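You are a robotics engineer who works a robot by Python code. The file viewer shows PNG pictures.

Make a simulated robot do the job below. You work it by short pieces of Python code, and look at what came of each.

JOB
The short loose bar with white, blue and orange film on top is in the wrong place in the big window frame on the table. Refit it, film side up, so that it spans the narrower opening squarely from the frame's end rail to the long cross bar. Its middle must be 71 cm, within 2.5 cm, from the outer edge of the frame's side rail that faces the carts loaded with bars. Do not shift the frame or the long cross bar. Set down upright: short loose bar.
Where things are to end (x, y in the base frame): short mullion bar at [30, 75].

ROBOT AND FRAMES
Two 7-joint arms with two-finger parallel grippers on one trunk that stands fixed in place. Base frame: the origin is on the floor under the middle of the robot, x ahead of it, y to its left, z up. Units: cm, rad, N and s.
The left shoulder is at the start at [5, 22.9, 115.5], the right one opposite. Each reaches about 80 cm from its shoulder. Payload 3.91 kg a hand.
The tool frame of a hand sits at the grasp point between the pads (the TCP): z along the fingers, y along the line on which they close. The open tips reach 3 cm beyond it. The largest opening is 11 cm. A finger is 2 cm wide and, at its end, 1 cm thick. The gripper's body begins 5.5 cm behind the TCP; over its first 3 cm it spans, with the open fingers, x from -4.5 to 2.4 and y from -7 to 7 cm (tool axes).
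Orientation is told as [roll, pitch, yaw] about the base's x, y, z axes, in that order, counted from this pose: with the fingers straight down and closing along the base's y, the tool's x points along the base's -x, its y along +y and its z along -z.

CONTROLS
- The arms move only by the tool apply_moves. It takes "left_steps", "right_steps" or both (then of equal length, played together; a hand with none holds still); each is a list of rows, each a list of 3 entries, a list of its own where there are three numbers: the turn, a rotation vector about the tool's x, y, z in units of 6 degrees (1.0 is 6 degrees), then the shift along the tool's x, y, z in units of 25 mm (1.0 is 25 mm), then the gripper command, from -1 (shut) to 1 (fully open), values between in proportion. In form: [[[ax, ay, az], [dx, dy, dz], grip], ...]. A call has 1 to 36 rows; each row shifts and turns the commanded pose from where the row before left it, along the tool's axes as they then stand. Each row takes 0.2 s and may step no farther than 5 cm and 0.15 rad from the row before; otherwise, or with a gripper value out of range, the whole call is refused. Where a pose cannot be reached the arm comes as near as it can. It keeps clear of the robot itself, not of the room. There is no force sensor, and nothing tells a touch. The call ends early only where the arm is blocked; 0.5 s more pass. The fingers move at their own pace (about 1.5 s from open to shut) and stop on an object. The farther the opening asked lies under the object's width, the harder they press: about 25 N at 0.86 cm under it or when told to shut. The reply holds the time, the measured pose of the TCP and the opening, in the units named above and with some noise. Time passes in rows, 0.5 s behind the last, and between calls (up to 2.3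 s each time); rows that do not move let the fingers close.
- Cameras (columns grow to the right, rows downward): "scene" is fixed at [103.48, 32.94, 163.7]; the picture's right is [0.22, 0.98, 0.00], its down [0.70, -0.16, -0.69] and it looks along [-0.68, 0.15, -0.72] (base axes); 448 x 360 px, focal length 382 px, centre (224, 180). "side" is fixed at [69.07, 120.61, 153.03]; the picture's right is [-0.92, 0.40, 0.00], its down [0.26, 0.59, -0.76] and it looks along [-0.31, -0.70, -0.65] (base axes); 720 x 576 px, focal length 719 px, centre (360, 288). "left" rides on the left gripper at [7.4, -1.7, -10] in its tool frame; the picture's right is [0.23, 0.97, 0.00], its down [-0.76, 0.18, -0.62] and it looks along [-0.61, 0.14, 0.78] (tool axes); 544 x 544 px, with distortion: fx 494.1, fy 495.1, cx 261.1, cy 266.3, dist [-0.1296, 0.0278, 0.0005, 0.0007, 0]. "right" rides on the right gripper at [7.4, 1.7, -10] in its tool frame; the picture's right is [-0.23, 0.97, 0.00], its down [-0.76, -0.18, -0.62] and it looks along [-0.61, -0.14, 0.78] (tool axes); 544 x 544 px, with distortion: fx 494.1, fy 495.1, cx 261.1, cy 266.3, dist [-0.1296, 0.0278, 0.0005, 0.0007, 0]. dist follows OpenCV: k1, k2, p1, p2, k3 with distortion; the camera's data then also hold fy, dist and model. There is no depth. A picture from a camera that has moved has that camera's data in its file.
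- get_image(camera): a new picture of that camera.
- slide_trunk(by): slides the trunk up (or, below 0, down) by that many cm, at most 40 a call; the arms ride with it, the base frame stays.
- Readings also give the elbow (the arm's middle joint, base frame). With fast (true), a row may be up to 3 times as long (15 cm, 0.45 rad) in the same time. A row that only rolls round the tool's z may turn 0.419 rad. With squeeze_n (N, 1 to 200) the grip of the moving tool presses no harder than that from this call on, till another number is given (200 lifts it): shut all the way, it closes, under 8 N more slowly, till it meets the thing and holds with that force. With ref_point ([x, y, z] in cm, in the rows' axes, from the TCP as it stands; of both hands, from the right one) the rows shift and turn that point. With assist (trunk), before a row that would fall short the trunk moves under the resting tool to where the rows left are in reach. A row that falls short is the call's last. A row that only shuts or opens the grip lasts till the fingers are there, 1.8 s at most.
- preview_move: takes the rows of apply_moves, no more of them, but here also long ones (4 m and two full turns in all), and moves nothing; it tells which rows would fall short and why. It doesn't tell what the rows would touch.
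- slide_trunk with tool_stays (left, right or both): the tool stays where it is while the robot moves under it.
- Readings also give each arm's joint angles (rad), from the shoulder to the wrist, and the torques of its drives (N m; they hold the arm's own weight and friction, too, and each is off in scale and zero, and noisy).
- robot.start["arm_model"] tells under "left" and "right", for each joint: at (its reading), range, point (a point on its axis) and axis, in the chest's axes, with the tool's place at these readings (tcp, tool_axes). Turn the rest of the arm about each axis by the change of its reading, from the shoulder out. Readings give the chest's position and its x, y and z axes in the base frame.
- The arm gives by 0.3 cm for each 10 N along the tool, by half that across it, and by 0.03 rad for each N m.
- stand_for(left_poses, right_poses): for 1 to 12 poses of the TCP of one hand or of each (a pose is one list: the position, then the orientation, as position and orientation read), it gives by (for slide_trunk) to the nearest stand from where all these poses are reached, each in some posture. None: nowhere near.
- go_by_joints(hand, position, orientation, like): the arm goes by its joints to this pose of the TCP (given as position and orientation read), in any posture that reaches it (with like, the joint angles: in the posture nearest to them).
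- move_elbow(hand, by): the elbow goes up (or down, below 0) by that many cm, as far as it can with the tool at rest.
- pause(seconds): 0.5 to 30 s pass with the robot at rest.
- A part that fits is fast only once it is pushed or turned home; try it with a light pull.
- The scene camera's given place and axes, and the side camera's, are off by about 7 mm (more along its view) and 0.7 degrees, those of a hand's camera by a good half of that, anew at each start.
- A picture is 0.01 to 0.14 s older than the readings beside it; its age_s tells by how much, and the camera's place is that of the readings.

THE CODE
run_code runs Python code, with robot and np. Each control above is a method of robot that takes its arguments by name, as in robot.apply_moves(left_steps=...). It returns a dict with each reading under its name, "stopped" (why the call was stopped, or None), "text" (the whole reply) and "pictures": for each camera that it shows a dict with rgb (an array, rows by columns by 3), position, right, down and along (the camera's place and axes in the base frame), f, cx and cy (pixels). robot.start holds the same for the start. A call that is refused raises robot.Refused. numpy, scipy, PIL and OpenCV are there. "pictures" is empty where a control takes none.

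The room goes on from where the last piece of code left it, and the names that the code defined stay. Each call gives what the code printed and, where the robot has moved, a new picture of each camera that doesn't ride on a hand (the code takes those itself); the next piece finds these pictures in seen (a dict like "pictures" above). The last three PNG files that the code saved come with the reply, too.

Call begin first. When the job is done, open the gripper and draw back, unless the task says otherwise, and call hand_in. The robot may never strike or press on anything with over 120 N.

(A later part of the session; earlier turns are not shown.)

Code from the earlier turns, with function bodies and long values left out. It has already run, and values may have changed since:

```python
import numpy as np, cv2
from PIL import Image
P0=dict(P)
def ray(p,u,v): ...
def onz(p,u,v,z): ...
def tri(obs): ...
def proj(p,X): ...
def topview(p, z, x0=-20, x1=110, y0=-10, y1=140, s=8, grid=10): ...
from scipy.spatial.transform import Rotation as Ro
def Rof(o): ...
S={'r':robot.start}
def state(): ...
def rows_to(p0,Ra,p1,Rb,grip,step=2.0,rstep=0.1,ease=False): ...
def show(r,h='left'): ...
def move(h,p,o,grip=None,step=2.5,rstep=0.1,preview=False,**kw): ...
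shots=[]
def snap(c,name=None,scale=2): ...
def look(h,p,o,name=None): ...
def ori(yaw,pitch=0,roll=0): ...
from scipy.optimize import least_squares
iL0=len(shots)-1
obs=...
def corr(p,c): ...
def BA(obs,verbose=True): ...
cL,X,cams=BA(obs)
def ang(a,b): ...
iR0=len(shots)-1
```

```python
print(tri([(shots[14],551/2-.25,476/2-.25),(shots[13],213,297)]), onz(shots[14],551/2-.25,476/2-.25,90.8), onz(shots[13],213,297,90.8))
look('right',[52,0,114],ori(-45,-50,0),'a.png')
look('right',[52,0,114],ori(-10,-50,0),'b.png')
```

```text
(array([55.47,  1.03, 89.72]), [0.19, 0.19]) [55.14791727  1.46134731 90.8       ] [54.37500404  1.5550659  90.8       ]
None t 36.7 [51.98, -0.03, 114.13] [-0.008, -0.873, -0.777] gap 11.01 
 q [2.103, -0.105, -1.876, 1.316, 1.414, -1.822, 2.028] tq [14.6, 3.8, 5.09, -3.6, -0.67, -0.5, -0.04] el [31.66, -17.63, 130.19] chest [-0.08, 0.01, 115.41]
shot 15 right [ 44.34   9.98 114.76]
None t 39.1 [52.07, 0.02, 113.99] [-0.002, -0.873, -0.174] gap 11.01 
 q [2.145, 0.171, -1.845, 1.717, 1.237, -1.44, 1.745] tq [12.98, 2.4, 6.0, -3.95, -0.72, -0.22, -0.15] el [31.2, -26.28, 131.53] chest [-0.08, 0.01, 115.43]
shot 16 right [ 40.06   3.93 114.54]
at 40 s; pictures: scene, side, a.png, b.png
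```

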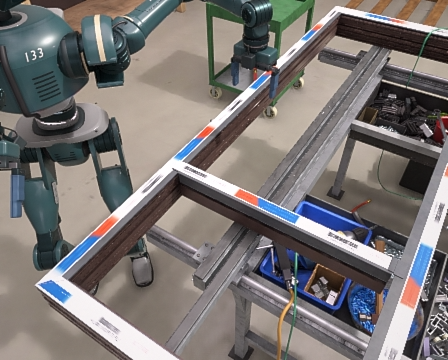

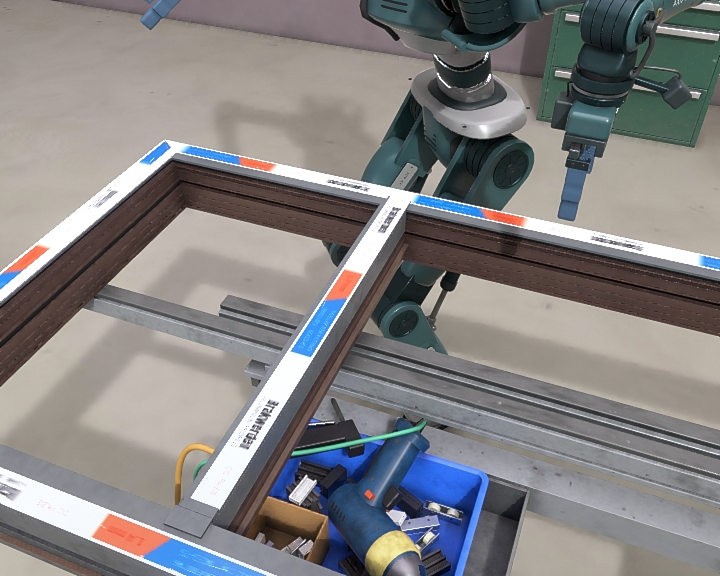

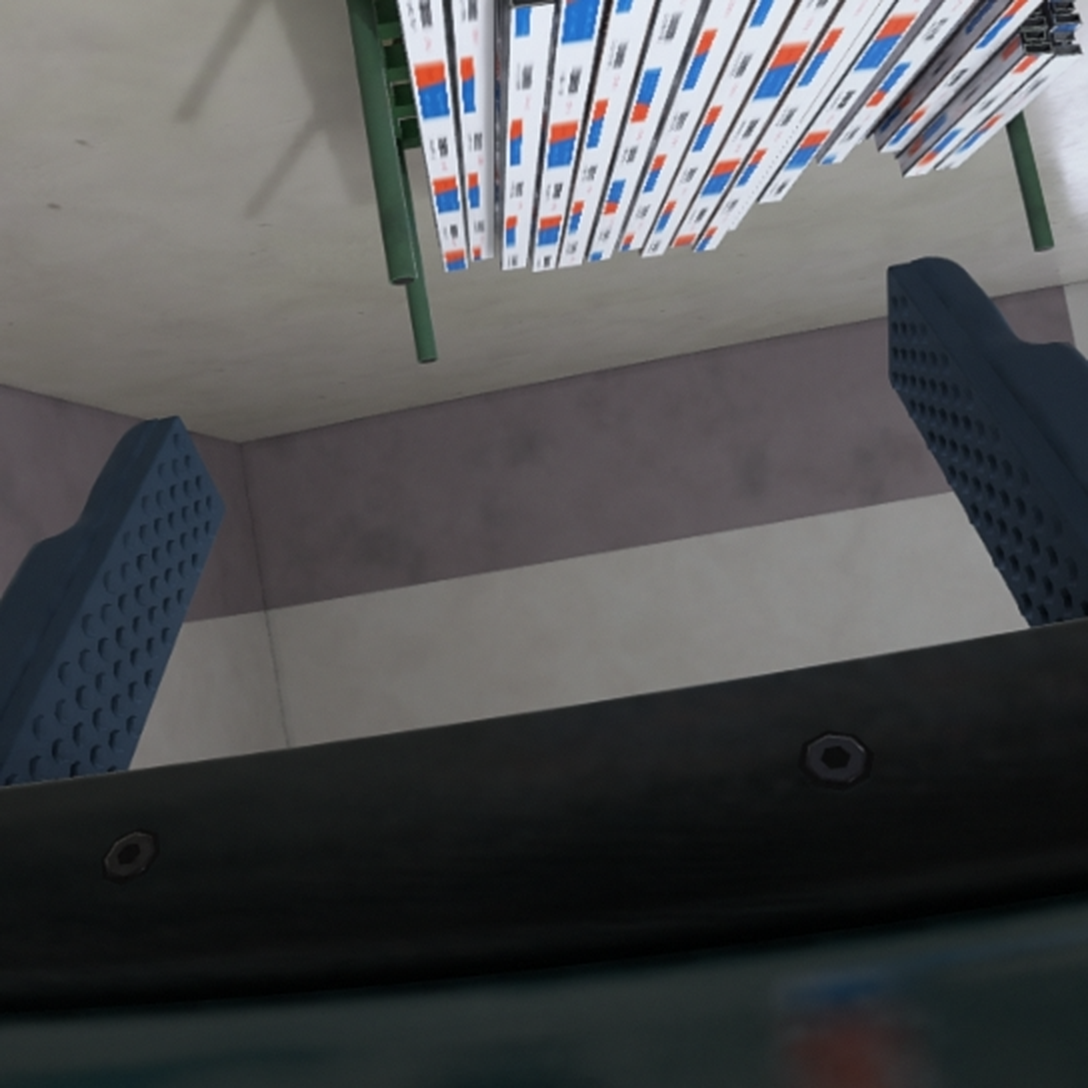

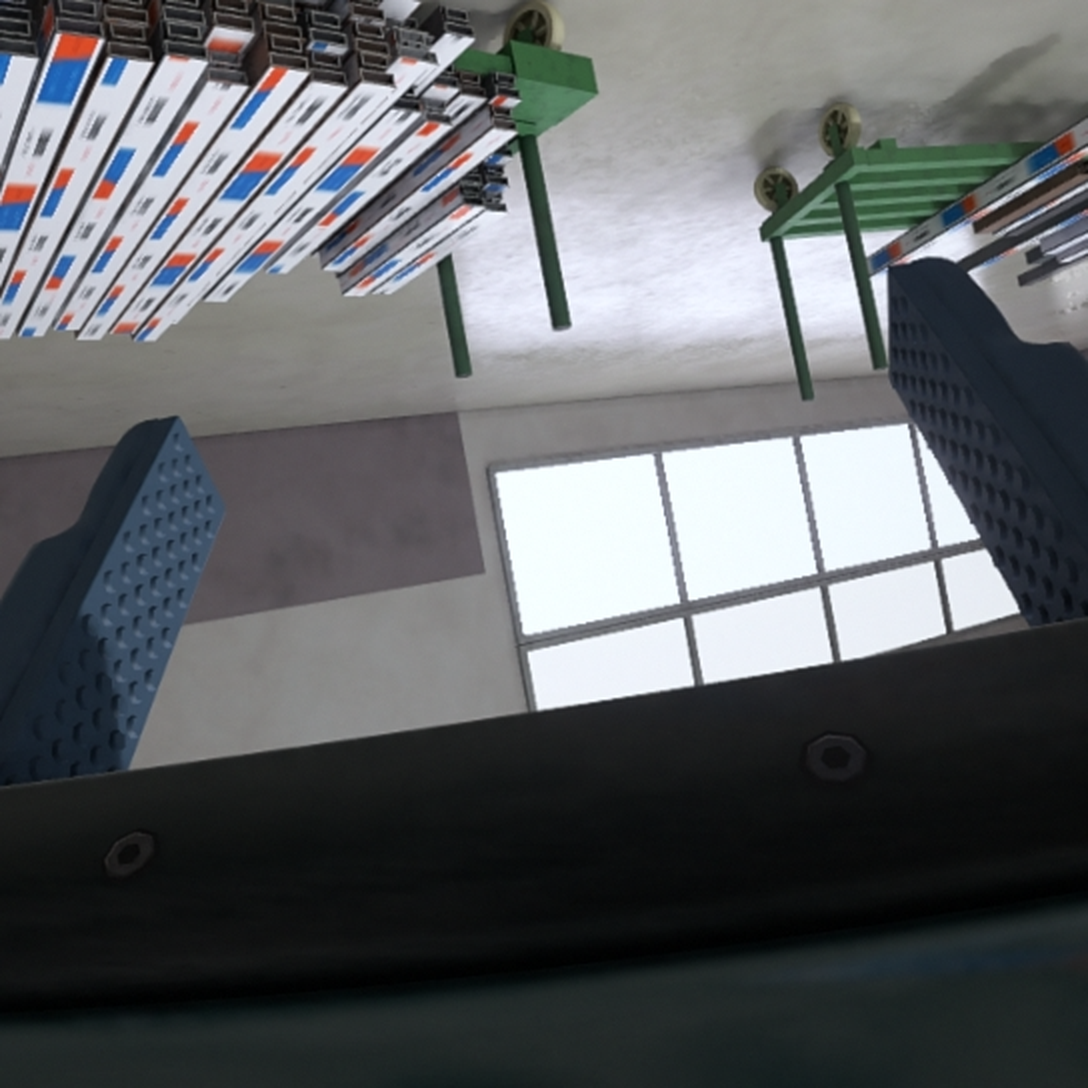

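```python
TH=np.radians(45.0); v_=np.array([np.cos(TH),np.sin(TH),0]);u_=np.array([-np.sin(TH),np.cos(TH),0]);C0=np.array([55.0,1.5,0])
def st(P_): d=np.array(P_)-C0;return np.array([d@u_,d@v_,d[2]]).round(2)
def W(s,t,z): return C0+s*u_+t*v_+np.array([0,0,z])
for n in X: print(n,st(X[n]))
def camL(i): return cams[i] if i in cams else corr(shots[i],cL)
def T2(*a): 
    x,e=tri([(camL(i),u/2-.25,v/2-.25) for i,u,v in a]);return st(x),e
print('grey bottom near',T2((0,287,310),(1,409,248),(11,245,648)))
print('brown bottom near',T2((0,312,245),(1,426,177),(11,263,567)))
print('rib near',T2((0,302,275),(1,420,210),(11,256,610)))
def Z(i,u,v,z=90.8,cam=None): return st(onz(cam or camL(i),u/2-.25,v/2-.25,z))
print('rail inner edge')
for i,u,v in [(0,282,5),(0,258,355),(0,244,705),(1,431,5),(1,391,300),(1,333,720),(11,251,5),(11,222,700),(6,622,25),(6,1085,147)]: print(i,Z(i,u,v,90.75))
print('rail film inner edge')
for i,u,v in [(0,207,5),(0,197,350),(0,196,700),(1,335,5),(1,310,290),(1,276,712),(11,177,5),(11,172,695)]: print(i,Z(i,u,v,90.75))
print('bar -u edge')
for i,u,v in [(5,432,5),(5,334,720),(6,445,20),(6,341,725),(7,441,5),(7,372,525)]: print(i,Z(i,u,v,90.85))
print('bar +u edge')
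for i,u,v in [(5,609,5),(5,434,735),(6,623,30),(6,444,738),(7,626,5),(7,460,533)]: print(i,Z(i,u,v,90.85))
def stview(p,z,s0,s1,t0,t1,k=20,grid=5):
    ss=np.arange(s0,s1,1/k);ts=np.arange(t0,t1,1/k)
    Sg,Tg=np.meshgrid(ss,ts,indexing='ij')
    pts=C0+Sg.reshape(-1,1)*u_+Tg.reshape(-1,1)*v_+[0,0,z]
    uv=proj(p,pts).astype(np.float32)
    c=(pts-np.array(p['position']));dep=c@np.array(p['along']); rr=np.hypot(c@np.array(p['right']),c@np.array(p['down']))/np.maximum(dep,1e-6)
    uv[(dep<=0)|(rr>1.2)]=-10
    im=cv2.remap(p['rgb'],uv[:,0].reshape(Sg.shape),uv[:,1].reshape(Sg.shape),cv2.INTER_CUBIC).copy()
    for s in np.arange(np.ceil(s0),s1):
        r=int(round((s-s0)*k));cv2.line(im,(0,r),(14 if s%grid==0 else 6,r),(0,255,0),1)
        if s%grid==0: cv2.putText(im,str(int(s)),(16,r+4),0,0.45,(255,255,0),1)
    for t in np.arange(np.ceil(t0),t1):
        r=int(round((t-t0)*k));cv2.line(im,(r,0),(r,14 if t%grid==0 else 6),(0,255,0),1)
        if t%grid==0: cv2.putText(im,str(int(t)),(r-6,28),0,0.45,(255,255,0),1)
    return im
Image.fromarray(np.hstack([stview(camL(1),90.8,38,54,-2,14,35),stview(camL(3),91,38,54,56,72,35)])).save('a.png')
```

```text
A [43.72 22.44 90.76]
B [46.36 22.44 90.74]
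C [43.76 29.37 90.88]
D [46.35 27.94 90.84]
E [43.73 39.49 90.83]
F [46.42 39.42 90.85]
railblue_in [47.15  2.81 90.71]
tabN+ [46.9   2.79 91.14]
tabN- [43.31  2.77 90.87]
filmF+ [46.85 61.34 91.  ]
filmF- [43.43 61.41 91.09]
tabF+ [46.9  64.62 91.3 ]
xo_in [37.15 65.87 90.96]
xo_out [37.17 68.36 90.99]
xb_in [54.27 65.97 90.9 ]
xb_out [54.29 68.25 91.03]
screw [73.09 84.3  69.44]
redtip [ 52.47 127.48  84.45]
grey bottom near (array([46.49,  5.08, 86.25]), [0.05, 0.03, 0.03])
brown bottom near (array([46.75,  5.04, 81.26]), [0.01, 0.12, 0.12])
rib near (array([46.8 ,  5.17, 84.16]), [0.05, 0.05, 0.0])
rail inner edge
0 [56.94  4.89 90.75]
0 [47.27  4.95 90.75]
0 [31.77  5.08 90.75]
1 [53.44  4.87 90.75]
1 [47.08  4.99 90.75]
1 [32.4   5.02 90.75]
11 [73.08  4.92 90.75]
11 [48.22  5.08 90.75]
6 [46.84  4.77 90.75]
6 [59.67  4.73 90.75]
rail film inner edge
0 [56.63  3.1  90.75]
0 [47.09  3.16 90.75]
0 [31.65  3.21 90.75]
1 [53.09  3.05 90.75]
1 [46.97  3.16 90.75]
1 [32.39  3.2  90.75]
11 [72.77  3.15 90.75]
11 [48.07  3.14 90.75]
bar -u edge
5 [42.63 26.83 90.85]
5 [42.78 52.81 90.85]
6 [42.65  5.52 90.85]
6 [42.69 31.4  90.85]
7 [42.52 33.71 90.85]
7 [42.64 62.13 90.85]
bar +u edge
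5 [46.73 25.96 90.85]
5 [46.76 52.85 90.85]
6 [46.88  4.86 90.85]
6 [46.8  31.33 90.85]
7 [46.79 32.6  90.85]
7 [46.89 61.43 90.85]
at 40 s; pictures: a.png
```

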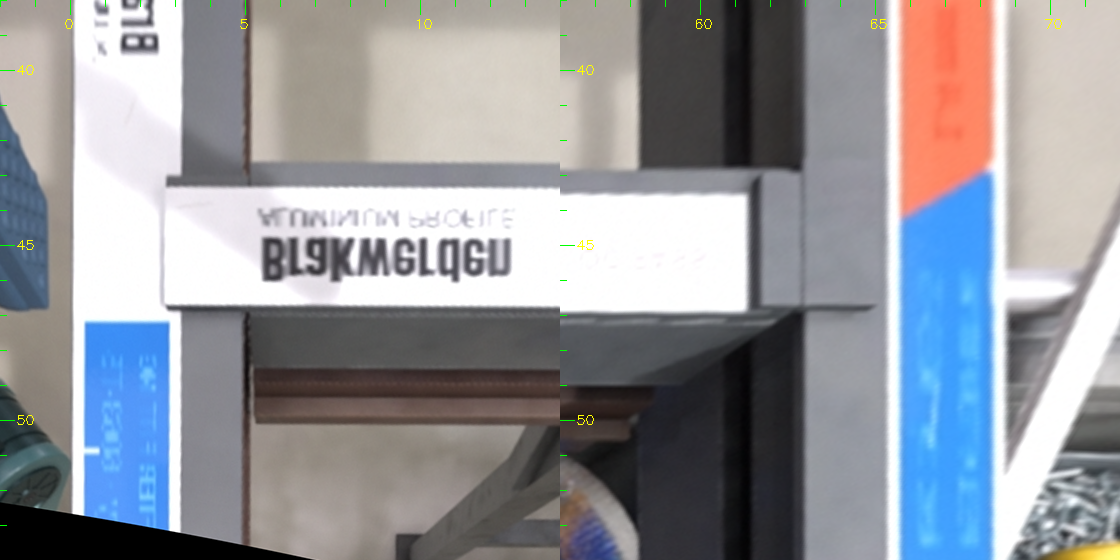

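```python
o=ori(45,0,0)
print(move('right',[44,8,110],o,preview=True))
look('right',[44,8,110],o,'a.png')
for p,o in [([40,18,108],ori(100,-10,0)),([36,26,106],ori(135,-20,0))]:
    print(move('right',p,o,preview=True))
```

```text
every row is in reach
None t 42.6 [44.02, 7.89, 110.03] [0.002, -0.001, 0.783] gap 11.01 
 q [1.922, -0.017, -1.585, 1.264, 1.913, -1.655, 0.51] tq [14.54, 3.3, 6.53, -2.52, 0.05, 0.01, -0.09] el [34.0, -20.75, 125.98] chest [-0.05, 0.08, 115.23]
shot 17 right [ 37.52   3.91 119.88]
every row is in reach
right hand would fall short: row 16, 17 (row 16: joint 2 at its end (1 is at the shoulder); short by 0.6 cm and 0.035 rad; no clear posture reaches the last pose from here; it does with the tool turned by [0.175, -0.175, -0.087] rad about the base axes; with assist the robot looks for a place from which the rows are in reach)
at 43 s; pictures: scene, side, a.png
```

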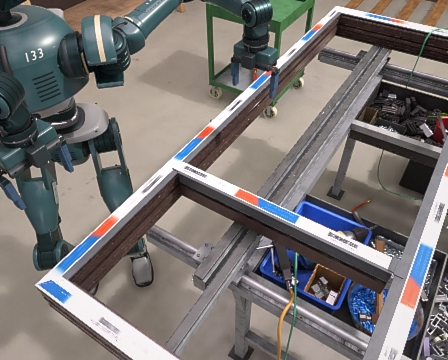

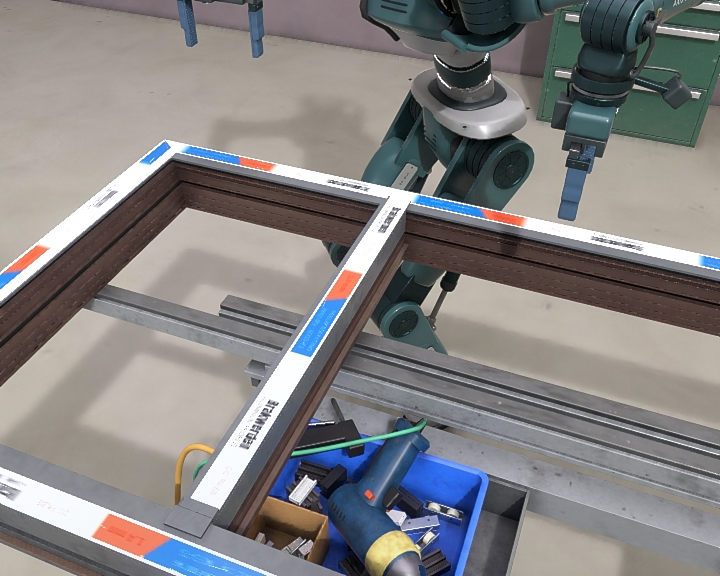

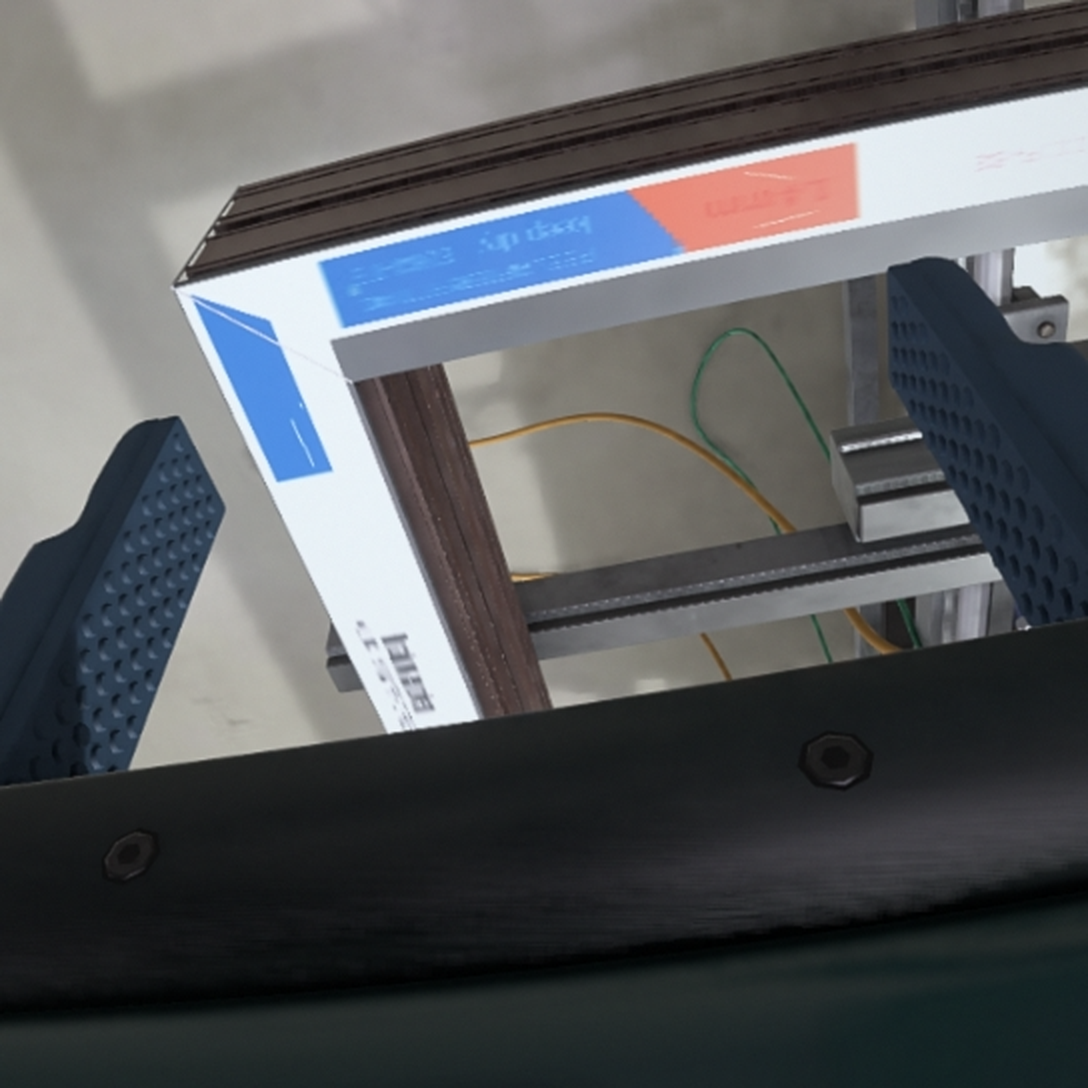

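```python
look('right',[42,16,108],ori(100,-5,0),'a.png')
for p,o in [([38,25,104],ori(135,-20,0)),([40,23,104],ori(135,-25,0)),([42,21,102],ori(135,-25,0))]:
    print(move('right',p,o,preview=True))
```

```text
None t 45.5 [41.95, 16.09, 107.88] [0.004, -0.093, 1.743] gap 11.01 
 q [1.833, -0.22, -1.511, 1.103, 1.838, -1.602, -0.396] tq [14.67, 3.23, 6.17, -1.5, 0.06, 0.03, -0.03] el [33.8, -14.15, 122.78] chest [-0.01, 0.04, 115.05]
shot 18 right [ 41.78   7.66 117.04]
right hand would fall short: row 7 (row 7: joint 2 at its end (1 is at the shoulder); short by 1.3 cm and 0.087 rad; no clear posture reaches the last pose from here; it does with the tool turned by [0.175, -0.175, -0.087] rad about the base axes; with assist the robot looks for a place from which the rows are in reach)
every row is in reach
every row is in reach
at 46 s; pictures: scene, side, a.png
```

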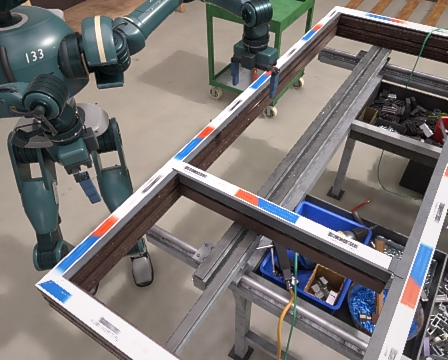

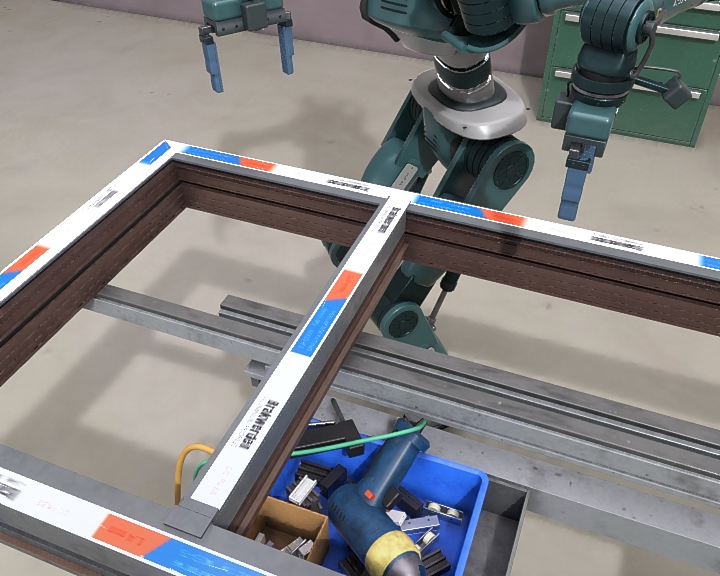

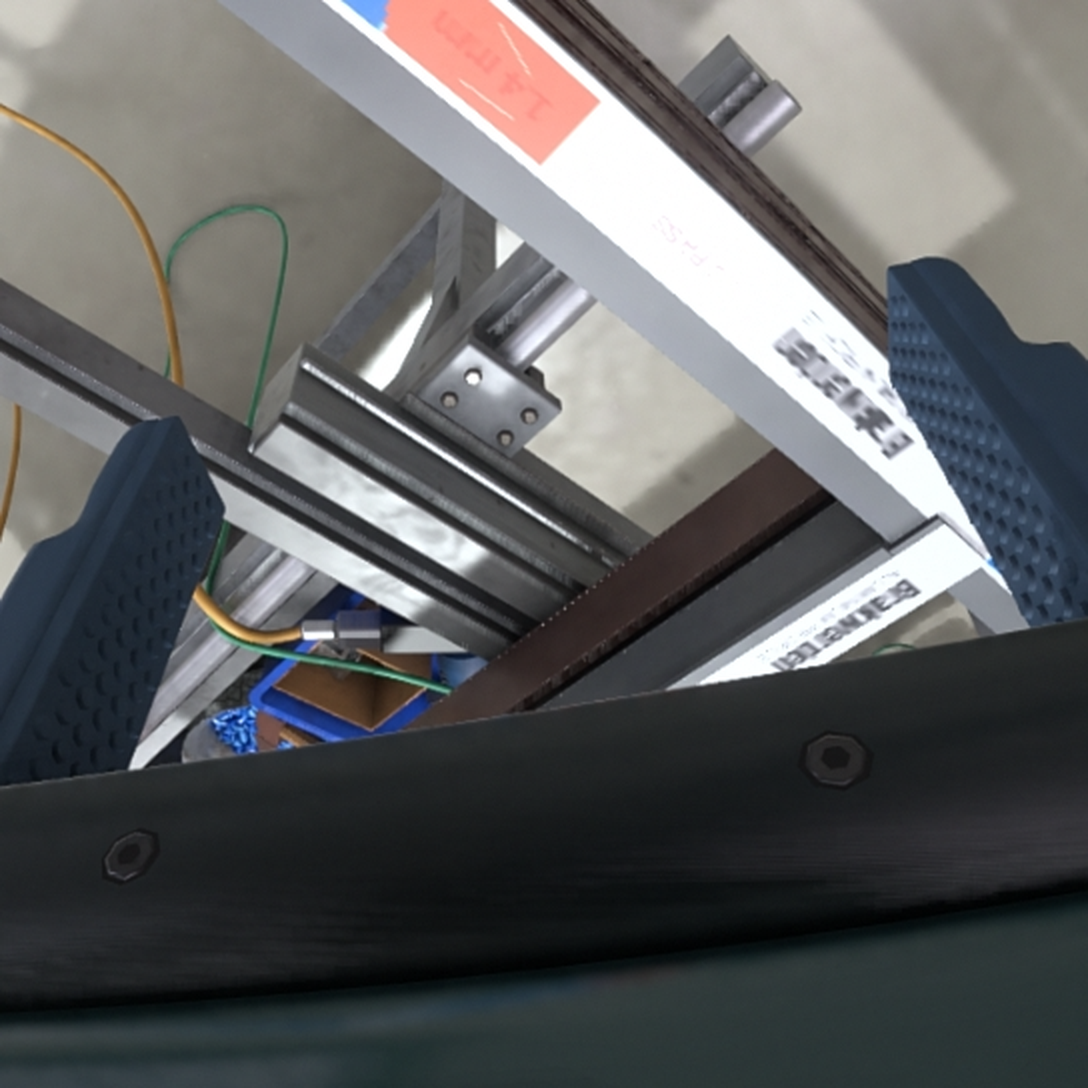

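```python
look('right',[41,21,104],ori(135,-25,0),'a.png')
print(st(shots[-1]['position']))
obsR={'corner':{13:(426.5,594.5),14:(551,476),17:(176,287)},
'b_out':{13:(510.5,502.5),14:(526,348),17:(319,262)},
'b_in':{13:(572.5,534.5),14:(602,333),17:(343,327)},
'sb_in':{13:(660.5,640.5),14:(780,363),17:(332,471)},
'sb_out':{13:(626.5,676.5),14:(785,420),17:(278,481)},
'o_out':{13:(878.5,26.5),17:(856,143),18:(600,101)},
'o_in':{13:(948.5,80.5),17:(859,217),18:(541,164)},
'j_in':{13:(800.5,252.5),17:(684,252),18:(385,32)},
'inner':{14:(666,331),17:(353,382)},
}
cR,XR,camsR=BA(obsR)
for n in XR: print(n,st(XR[n]))
print(Z(18,941,519,91.0,cam=camsR[18]))
```

```text
None t 47.7 [41.01, 21.03, 103.88] [-0.002, -0.431, 2.361] gap 11.01 
 q [1.611, -0.312, -1.395, 0.878, 1.892, -1.545, -1.147] tq [14.8, 1.79, 5.71, 0.05, 0.43, 0.13, -0.07] el [33.98, -11.59, 116.63] chest [0.06, 0.03, 115.28]
shot 19 right [ 47.59  12.06 109.86]
[ 12.71   2.23 109.86]
corr [-0.0586 -0.1819 -0.1821  0.0059 -0.0045  0.0011] cost 6.987039914309401
corner [55.3   0.88 89.11] [0.4, 0.8, 0.7]
b_out [51.87  4.79 89.29] [0.3, 0.2, 0.2]
b_in [53.66  6.51 89.26] [0.3, 0.2, 0.2]
sb_in [59.27  8.72 89.3 ] [0.1, 0.5, 0.4]
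sb_out [60.82  7.15 89.33] [0.5, 0.1, 0.5]
o_out [39.63 17.32 89.02] [0.2, 0.5, 0.4]
o_in [41.39 19.16 88.83] [0.3, 0.1, 0.3]
j_in [45.42 14.96 88.96] [1.6, 0.5, 0.9]
inner [55.3   7.72 89.45] [0.1, 0.1]
corner [-0.65 -0.22 89.11]
b_out [ 4.54  0.12 89.29]
b_in [ 4.49  2.6  89.26]
sb_in [ 2.09  8.13 89.3 ]
sb_out [-0.12  8.11 89.33]
o_out [22.06  0.32 89.02]
o_in [22.11  2.87 88.83]
j_in [16.29  2.74 88.96]
inner [ 4.18  4.61 89.45]
[41.52  2.3  91.  ]
at 48 s; pictures: scene, side, a.png
```

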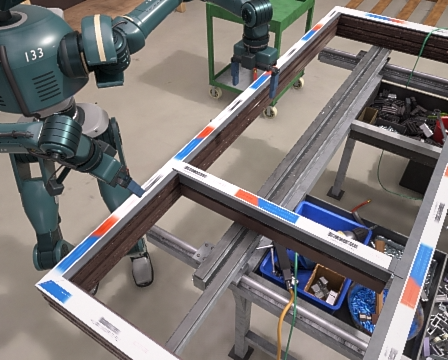

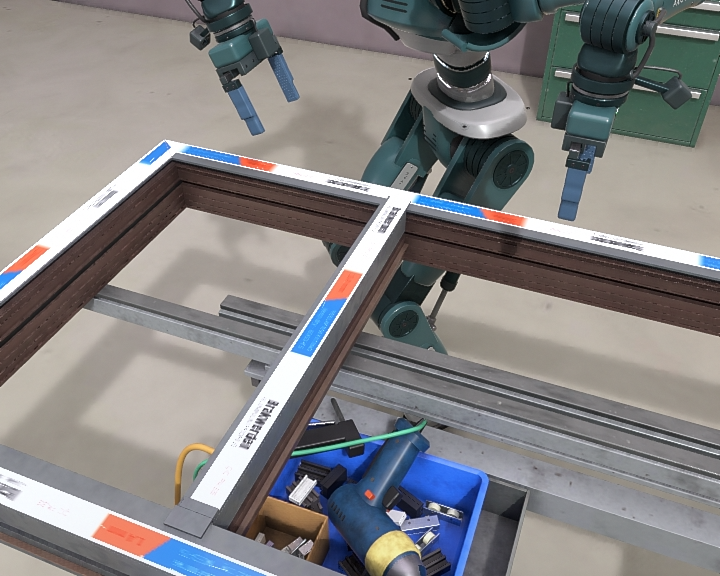

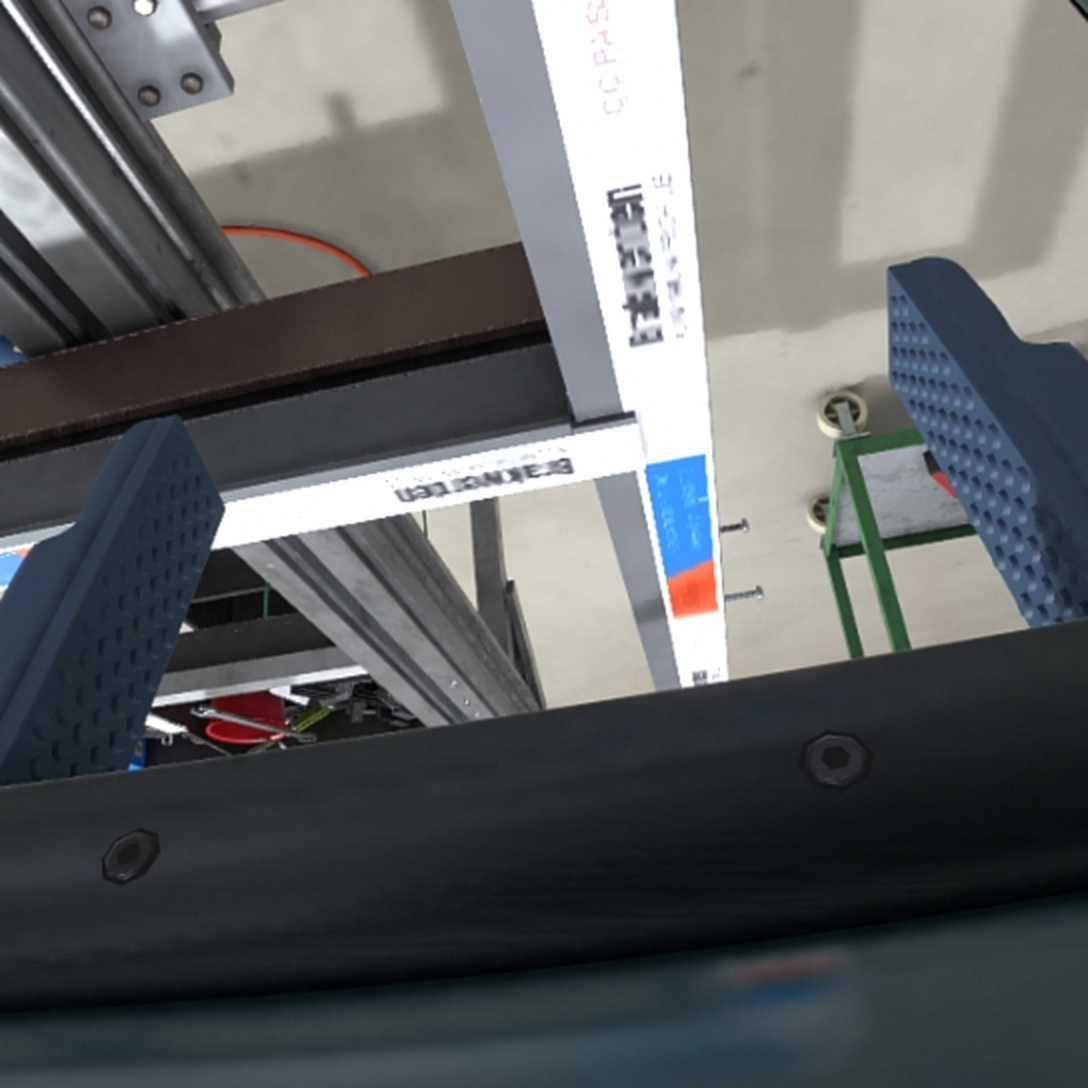

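```python
allobs={k:dict(v) for k,v in {**obs,**obsR}.items() if k not in('screw','redtip')}
allobs['railblue_in'][19]=(646,464)
allobs['railblue_out']={1:(189,261),19:(705,455)}
allobs['ro_in']={11:(157,304),19:(674,619)}
allobs['rj_in']={11:(158,463),19:(668,579)}
allobs['rj_out']={11:(86,490),19:(713,559)}
allobs['bolt1']={6:(184,203),18:(473,377),19:(145,5)}
allobs['bolt2']={6:(275,217),18:(529,415),19:(191,82)}
allobs['bolt3']={6:(183,245),18:(450,400),19:(99,16)}
allobs['bolt4']={6:(271,260),18:(506,438),19:(149,95)}
side={i:('R' if i in(13,14,15,16,17,18,19) else 'L') for i in range(len(shots))}
def toolcam(s):
    # nominal camera in the tool frame, from the start data
    h='left' if s=='L' else 'right'; sg=1 if s=='L' else -1
    p=dict(P0[h]);p['position']=np.array([7.4,-1.7*sg,-10.])
    p['right']=np.array([0.2267*sg,0.974,0]);p['down']=np.array([-0.7616,0.1778*sg,-0.6232]);p['along']=np.array([-0.607,0.1408*sg,0.782]);return p
fing={'L':[((1,-1),(143,270)),((-1,-1),(143,385)),((1,1),(885,420)),((-1,1),(833,513))],
      'R':[((1,-1),(177,417)),((-1,-1),(226,508)),((1,1),(888,268)),((-1,1),(890,385))]}
def BA2(obs):
    names=list(obs); ids=sorted({i for n in names for i in obs[n]})
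    X0=[tri([(shots[i],u/2-.25,v/2-.25) for i,(u,v) in obs[n].items()])[0] for n in names]
    N=14
    def unpack(x):
        c={'L':x[:6],'R':x[6:12]};X=x[N:N+3*len(names)].reshape(-1,3);d=x[N+3*len(names):].reshape(-1,6)
        return c,X,d,{i:corr(corr(shots[i],c[side[i]]),d[k]) for k,i in enumerate(ids)}
    def res(x):
        c,X,d,cams=unpack(x)
        r=[(d[:,:3]/0.07).ravel(),(d[:,3:]/0.003).ravel(),[x[12]/0.3,x[13]/0.1]]
        for s in 'LR':
            r+=[c[s][:3]/[.3,.3,.6],c[s][3:]/0.006]
            tc=corr(toolcam(s),c[s])
            for (a,b),(u,v) in fing[s]: r.append((proj(tc,[a*(1+x[12]),b*5.5,3+x[13]])[0]-[u/2-.25,v/2-.25])/1.5)
        for n,Xn in zip(names,X):
            for i,(u,v) in obs[n].items(): r.append((proj(cams[i],Xn)[0]-[u/2-.25,v/2-.25])/0.7)
        return np.concatenate(r)
    s=least_squares(res,np.r_[np.zeros(N),np.ravel(X0),np.zeros(6*len(ids))],loss='soft_l1',x_scale='jac',max_nfev=40)
    c,X,d,cams=unpack(s.x);X=dict(zip(names,X))
    print(c,s.x[12:14],s.cost)
    for n in names: print(n,st(X[n]),[round(float(np.linalg.norm(proj(cams[i],X[n])[0]-[u/2-.25,v/2-.25])),1) for i,(u,v) in obs[n].items()])
    print(np.round(d,3))
    return c,X,cams
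cc,X2,cams2=BA2(allobs)
```

```text
{'L': array([-0.04205186, -0.11634173,  0.10975032, -0.00238174,  0.00604916,
        0.00610523]), 'R': array([-0.05983268,  0.09569808, -0.44029326,  0.00350928, -0.00173248,
       -0.00149353])} [-0.05110913 -0.18595579] 31.041530105685062
A [43.67 22.43 90.43] [0.7, 0.3, 0.3, 0.4]
B [46.31 22.44 90.4 ] [0.3, 0.4, 0.0, 0.8]
C [43.7  29.4  90.51] [0.6, 0.7, 0.2, 1.2]
D [46.3  27.97 90.48] [0.5, 0.7, 0.7, 0.8]
E [43.67 39.54 90.49] [0.4, 0.3, 0.3, 0.2]
F [46.36 39.47 90.52] [0.6, 0.4, 0.5, 1.1]
railblue_in [46.89  2.7  89.92] [0.2, 0.5, 0.7]
tabN+ [46.68  2.7  90.45] [0.5, 0.4]
tabN- [43.03  2.68 90.16] [0.2, 0.1]
filmF+ [46.78 61.51 90.54] [0.2, 0.1, 0.2]
filmF- [43.35 61.57 90.63] [0.5, 0.8, 0.3]
tabF+ [46.83 64.8  90.85] [0.4, 0.4]
xo_in [37.06 66.04 90.49] [0.3, 0.5, 0.3]
xo_out [37.07 68.55 90.51] [0.8, 0.7, 0.7]
xb_in [54.22 66.22 90.41] [0.7, 0.3, 0.7, 0.7]
xb_out [54.23 68.52 90.54] [0.4, 0.4, 0.5, 1.0]
corner [-0.45 -0.12 89.83] [0.4, 0.7, 0.7]
b_out [ 4.67  0.19 90.  ] [0.3, 0.2, 0.1]
b_in [ 4.64  2.65 89.98] [0.2, 0.2, 0.3]
sb_in [ 2.31  8.11 90.07] [0.1, 0.5, 0.4]
sb_out [ 0.13  8.1  90.1 ] [0.5, 0.2, 0.4]
o_out [22.01  0.28 89.84] [0.2, 0.5, 0.3]
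o_in [22.07  2.79 89.65] [0.2, 0.1, 0.2]
j_in [16.33  2.68 89.78] [1.5, 0.7, 0.9]
inner [ 4.35  4.64 90.19] [0.0, 0.1]
railblue_out [46.93  0.27 89.99] [0.0, 0.1]
ro_in [64.36  2.71 89.88] [0.2, 0.5]
rj_in [58.68  2.7  89.88] [0.2, 0.3]
rj_out [57.13  0.31 89.93] [0.1, 0.2]
bolt1 [32.12 18.22 74.01] [0.1, 0.6, 0.3]
bolt2 [36.11 18.28 73.77] [0.3, 0.2, 0.4]
bolt3 [32.09 20.25 73.88] [0.2, 0.3, 0.3]
bolt4 [36.1  20.26 73.87] [0.2, 0.3, 0.1]
[[ 0.02  -0.011 -0.03   0.     0.001  0.002]
 [-0.006  0.044 -0.012 -0.001  0.    -0.001]
 [ 0.    -0.008 -0.007  0.     0.    -0.   ]
 [-0.022 -0.001  0.002  0.001 -0.003  0.001]
 [ 0.011 -0.011  0.021  0.001  0.001 -0.001]
 [-0.046  0.003  0.003 -0.    -0.003 -0.   ]
 [-0.    -0.005 -0.003  0.    -0.     0.001]
 [ 0.015 -0.07  -0.055  0.001 -0.    -0.   ]
 [ 0.007 -0.019  0.001  0.002  0.001  0.   ]
 [ 0.026  0.001  0.011 -0.     0.002  0.   ]
 [ 0.015  0.001 -0.031 -0.001  0.003  0.   ]
 [ 0.005  0.015  0.003 -0.     0.    -0.   ]
 [-0.005 -0.04  -0.009  0.004 -0.001  0.001]
 [ 0.013  0.016  0.004 -0.001  0.001 -0.001]
 [ 0.003 -0.008 -0.032 -0.     0.     0.001]
 [-0.031 -0.009 -0.01   0.001 -0.001 -0.   ]]
at 48 s; pictures: none, as the robot has not moved
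```

```python
og=ori(45,-18,0)
sB,tB,zG=44.65,33.85,88.3
print(robot.stand_for(left_poses=[list(W(s,tB,z))+og for s in(sB,58,70.6) for z in(zG,zG+2,zG+14)])['text'])
print(move('right',[42.9,22.9,104],ori(135,-25,0),preview=True))
move('right',[42.9,22.9,104],ori(135,-25,0))
move('left',W(62,22,106),ori(10,-5,0))
move('left',W(sB,tB,101),og)
r=S['r'];Rg=Rof(og)
rows=rows_to(r['left_position'],Rof(r['left_orientation']),W(sB,tB,zG),Rg,1,4)+rows_to(W(sB,tB,zG),Rg,W(sB,tB,zG+1.5),Rg,1,4)+rows_to(W(sB,tB,zG+1.5),Rg,W(70.6,tB,zG+1.5),Rg,1,2)+rows_to(W(70.6,tB,zG+1.5),Rg,W(70.6,tB,zG-.3),Rg,1,2)+rows_to(W(70.6,tB,zG-.3),Rg,W(70.6,tB,zG+14),Rg,1,4)
print(robot.preview_move(left_steps=rows)['text'])
S['r']=robot.pause(seconds=0.5)
p=snap('left','a.png');snap('right','b.png')
def drawbar(p,s,name,c,z=90.4,tb=0):
    q=corr(p,c);im=cv2.resize(p['rgb'],None,fx=2,fy=2,interpolation=cv2.INTER_CUBIC)
    for ds in(-2.1,2.1):
        for t in np.arange(3,65,2.):
            a=proj(q,W(s+ds,t,z))[0]*2+.5
            if abs(a).max()<3000 and (W(s+ds,t,z)-q['position'])@q['along']>8: cv2.circle(im,(int(a[0]),int(a[1])),2,(0,255,0),-1)
    Image.fromarray(im).save(name)
drawbar(p,sB,'a.png',cc['L'])
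```

```text
by: 0.0
right hand would fall short: row 2 (row 2: joint 2 at its end (1 is at the shoulder); short by 0.6 cm and 0.0 rad; no clear posture reaches the last pose from here; it does with the tool turned by [0.175, -0.175, -0.105] rad about the base axes; with assist the robot looks for a place from which the rows are in reach)
None t 49.1 [42.59, 22.35, 104.08] [0.003, -0.435, 2.351] gap 11.01 
 q [1.695, -0.414, -1.52, 0.654, 2.054, -1.534, -1.265] tq [14.39, 2.49, 4.62, -0.66, 0.34, 0.07, -0.05] el [32.37, -8.69, 118.35] chest [0.01, -0.06, 114.87]
None t 51.6 [26.64, 60.83, 106.03] [-0.003, -0.084, 0.182] gap 11.01 
 q [0.895, 2.019, -0.895, 1.674, 1.855, -1.506, -0.065] tq [2.42, 8.54, 6.11, -1.85, 0.05, 0.2, -0.11] el [-3.5, 51.68, 123.86] chest [0.09, -0.03, 115.3]
None t 53.9 [47.42, 57.06, 101.0] [-0.001, -0.318, 0.779] gap 11.01 
 q [0.89, 1.253, -0.571, 1.431, 1.084, -1.653, 0.771] tq [8.56, 8.84, 5.82, 1.22, -0.12, 0.32, -0.2] el [14.52, 51.86, 110.4] chest [0.06, -0.02, 115.95]
every row is in reach
shot 20 left [ 41.4   48.64 108.17]
shot 21 right [ 49.06  13.32 109.87]
at 54 s; pictures: scene, side, b.png, a.png
```

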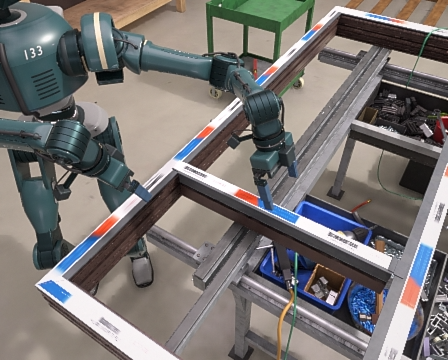

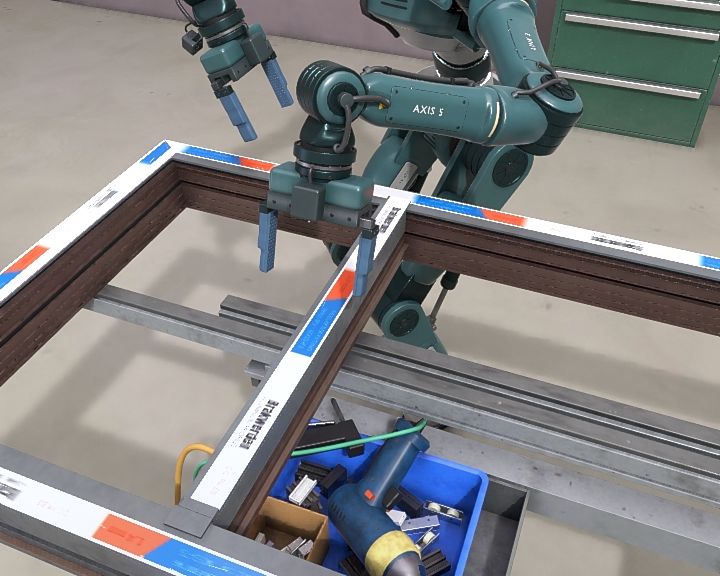

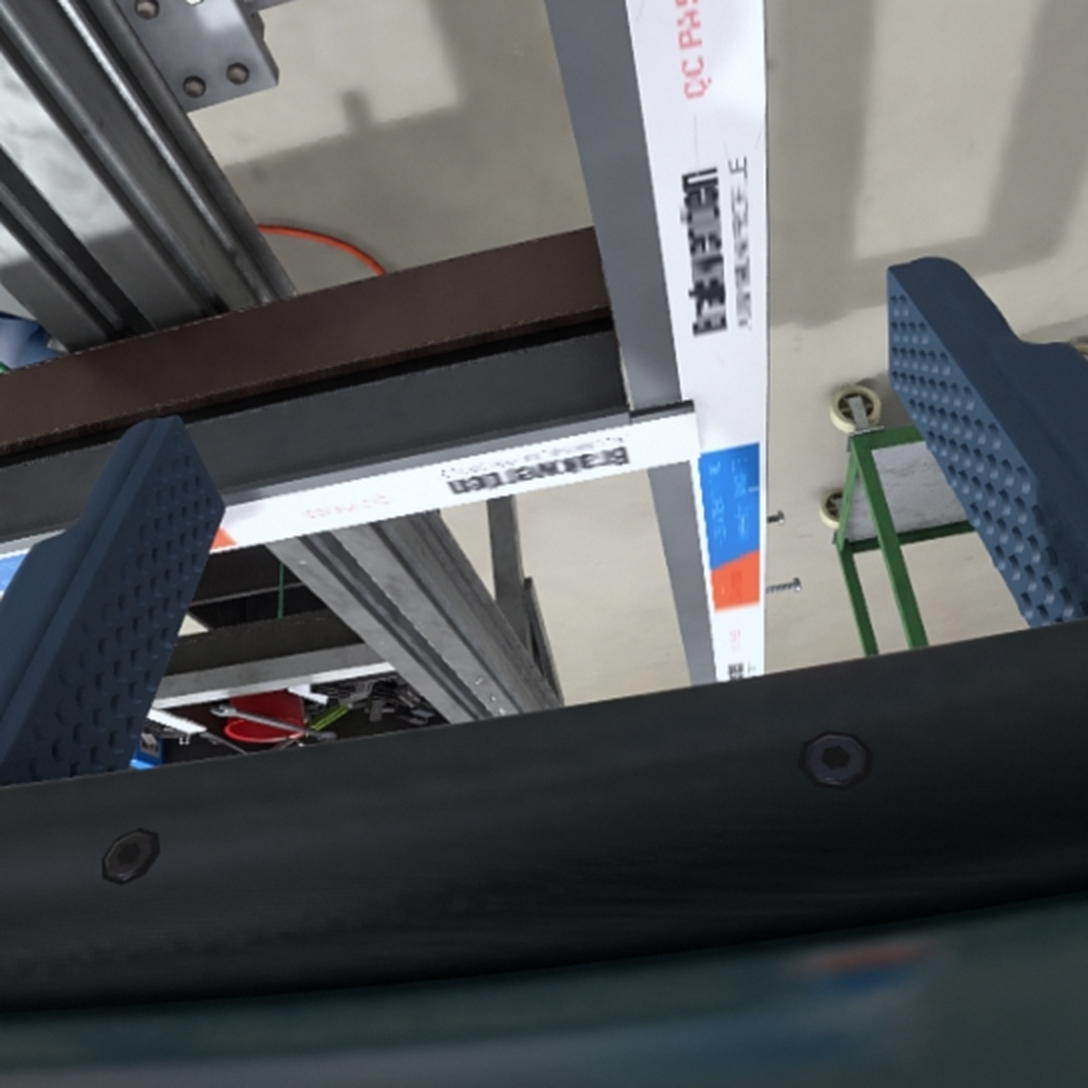

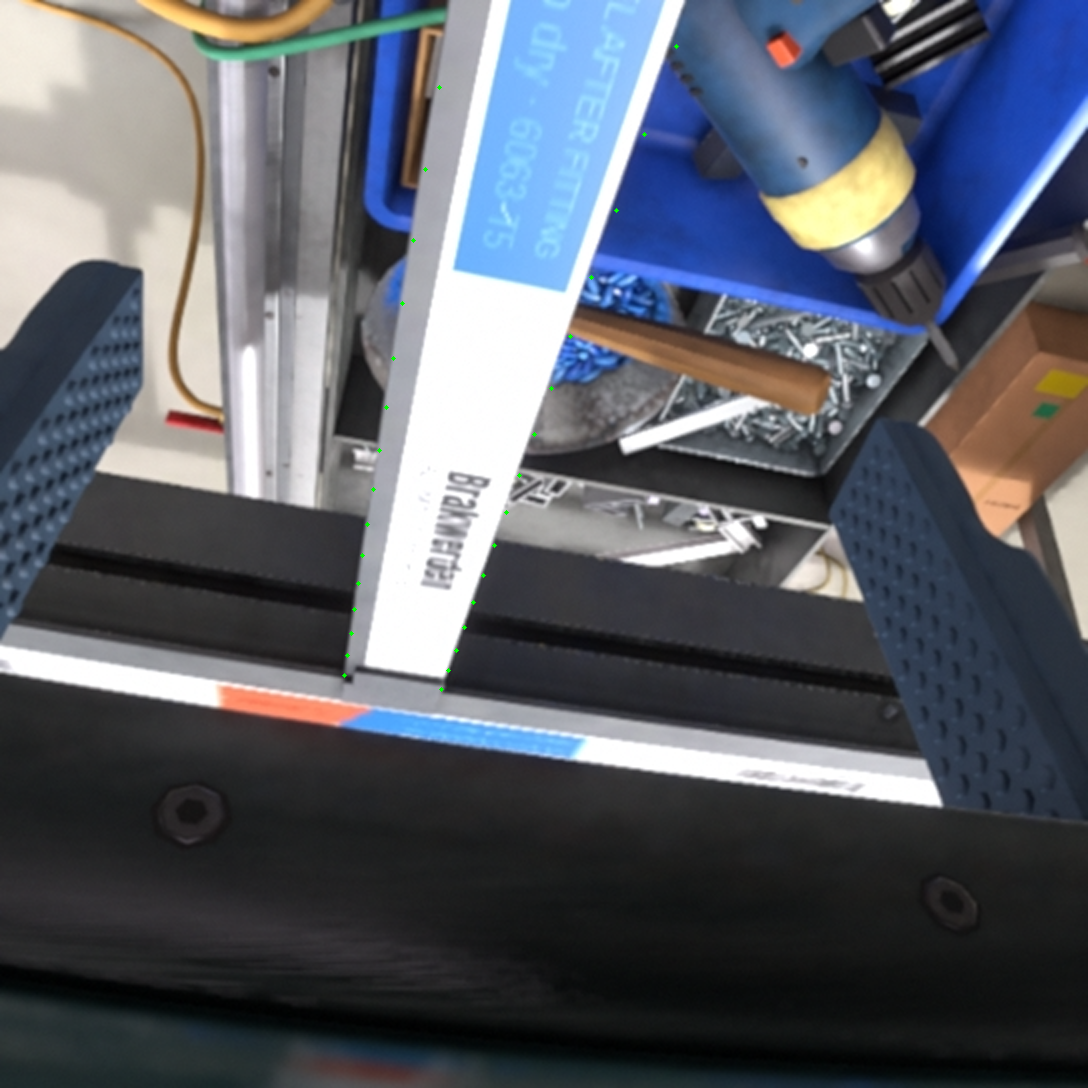

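```python
def avg(n=4,h='left'):
    rs=[robot.pause(seconds=0.5) for _ in range(n)]
    r=dict(rs[-1])
    for hh in('left','right'):
        for k in('_position','_orientation','_joint torques'): r[hh+k]=np.mean([x[hh+k] for x in rs],0)
    S['r']=r
    print('avg',st(r[h+'_position']),np.degrees(r[h+'_orientation']).round(2),'gap',r[h+'_finger_gap'],'tq',r[h+'_joint torques'].round(2),'chest',r['chest position'])
    return r
avg()
move('left',W(sB,tB,93),og,grip=0.5,step=1.5)
avg()
move('left',W(sB,tB,zG),og,step=1.0)
avg()
snap('left','a.png');snap('right','b.png')
p=robot.get_image(camera='side')['pictures']['side'];Image.fromarray(p['rgb'][150:450,200:500]).resize((1050,1050),Image.LANCZOS).save('c.png')
```

```text
avg [ 44.68  33.91 101.  ] [ -0.06 -18.22  44.63] gap 11.01 tq [ 9.16  8.45  5.7   1.03 -0.26  0.24 -0.14] chest [0.06, -0.02, 115.95]
None t 58.0 [47.27, 57.06, 92.9] [0.002, -0.318, 0.789] gap 8.3 
 q [0.735, 1.276, -0.651, 1.435, 1.105, -1.431, 0.841] tq [9.55, 9.64, 5.82, 0.79, -0.29, 0.11, -0.17] el [12.68, 52.02, 109.29] chest [-0.09, 0.07, 115.74]
avg [44.75 33.75 92.96] [  0.09 -18.22  45.21] gap 8.3 tq [ 8.73  9.88  5.91  0.71 -0.24  0.25 -0.13] chest [-0.09, 0.06, 115.74]
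None t 61.5 [47.36, 56.86, 88.32] [-0.004, -0.309, 0.791] gap 8.3 
 q [0.663, 1.237, -0.672, 1.386, 1.084, -1.332, 0.848] tq [9.31, 9.97, 5.92, 0.47, -0.34, 0.3, -0.19] el [13.34, 51.73, 107.69] chest [-0.1, 0.06, 115.74]
avg [44.53 33.76 88.35] [ -0.23 -17.7   45.32] gap 8.3 tq [ 8.93 10.34  5.92  0.84 -0.24  0.24 -0.15] chest [-0.09, 0.06, 115.74]
shot 22 left [41.5  48.59 95.72]
shot 23 right [ 49.05  13.33 109.87]
at 64 s; pictures: scene, side, a.png, b.png, c.png
```

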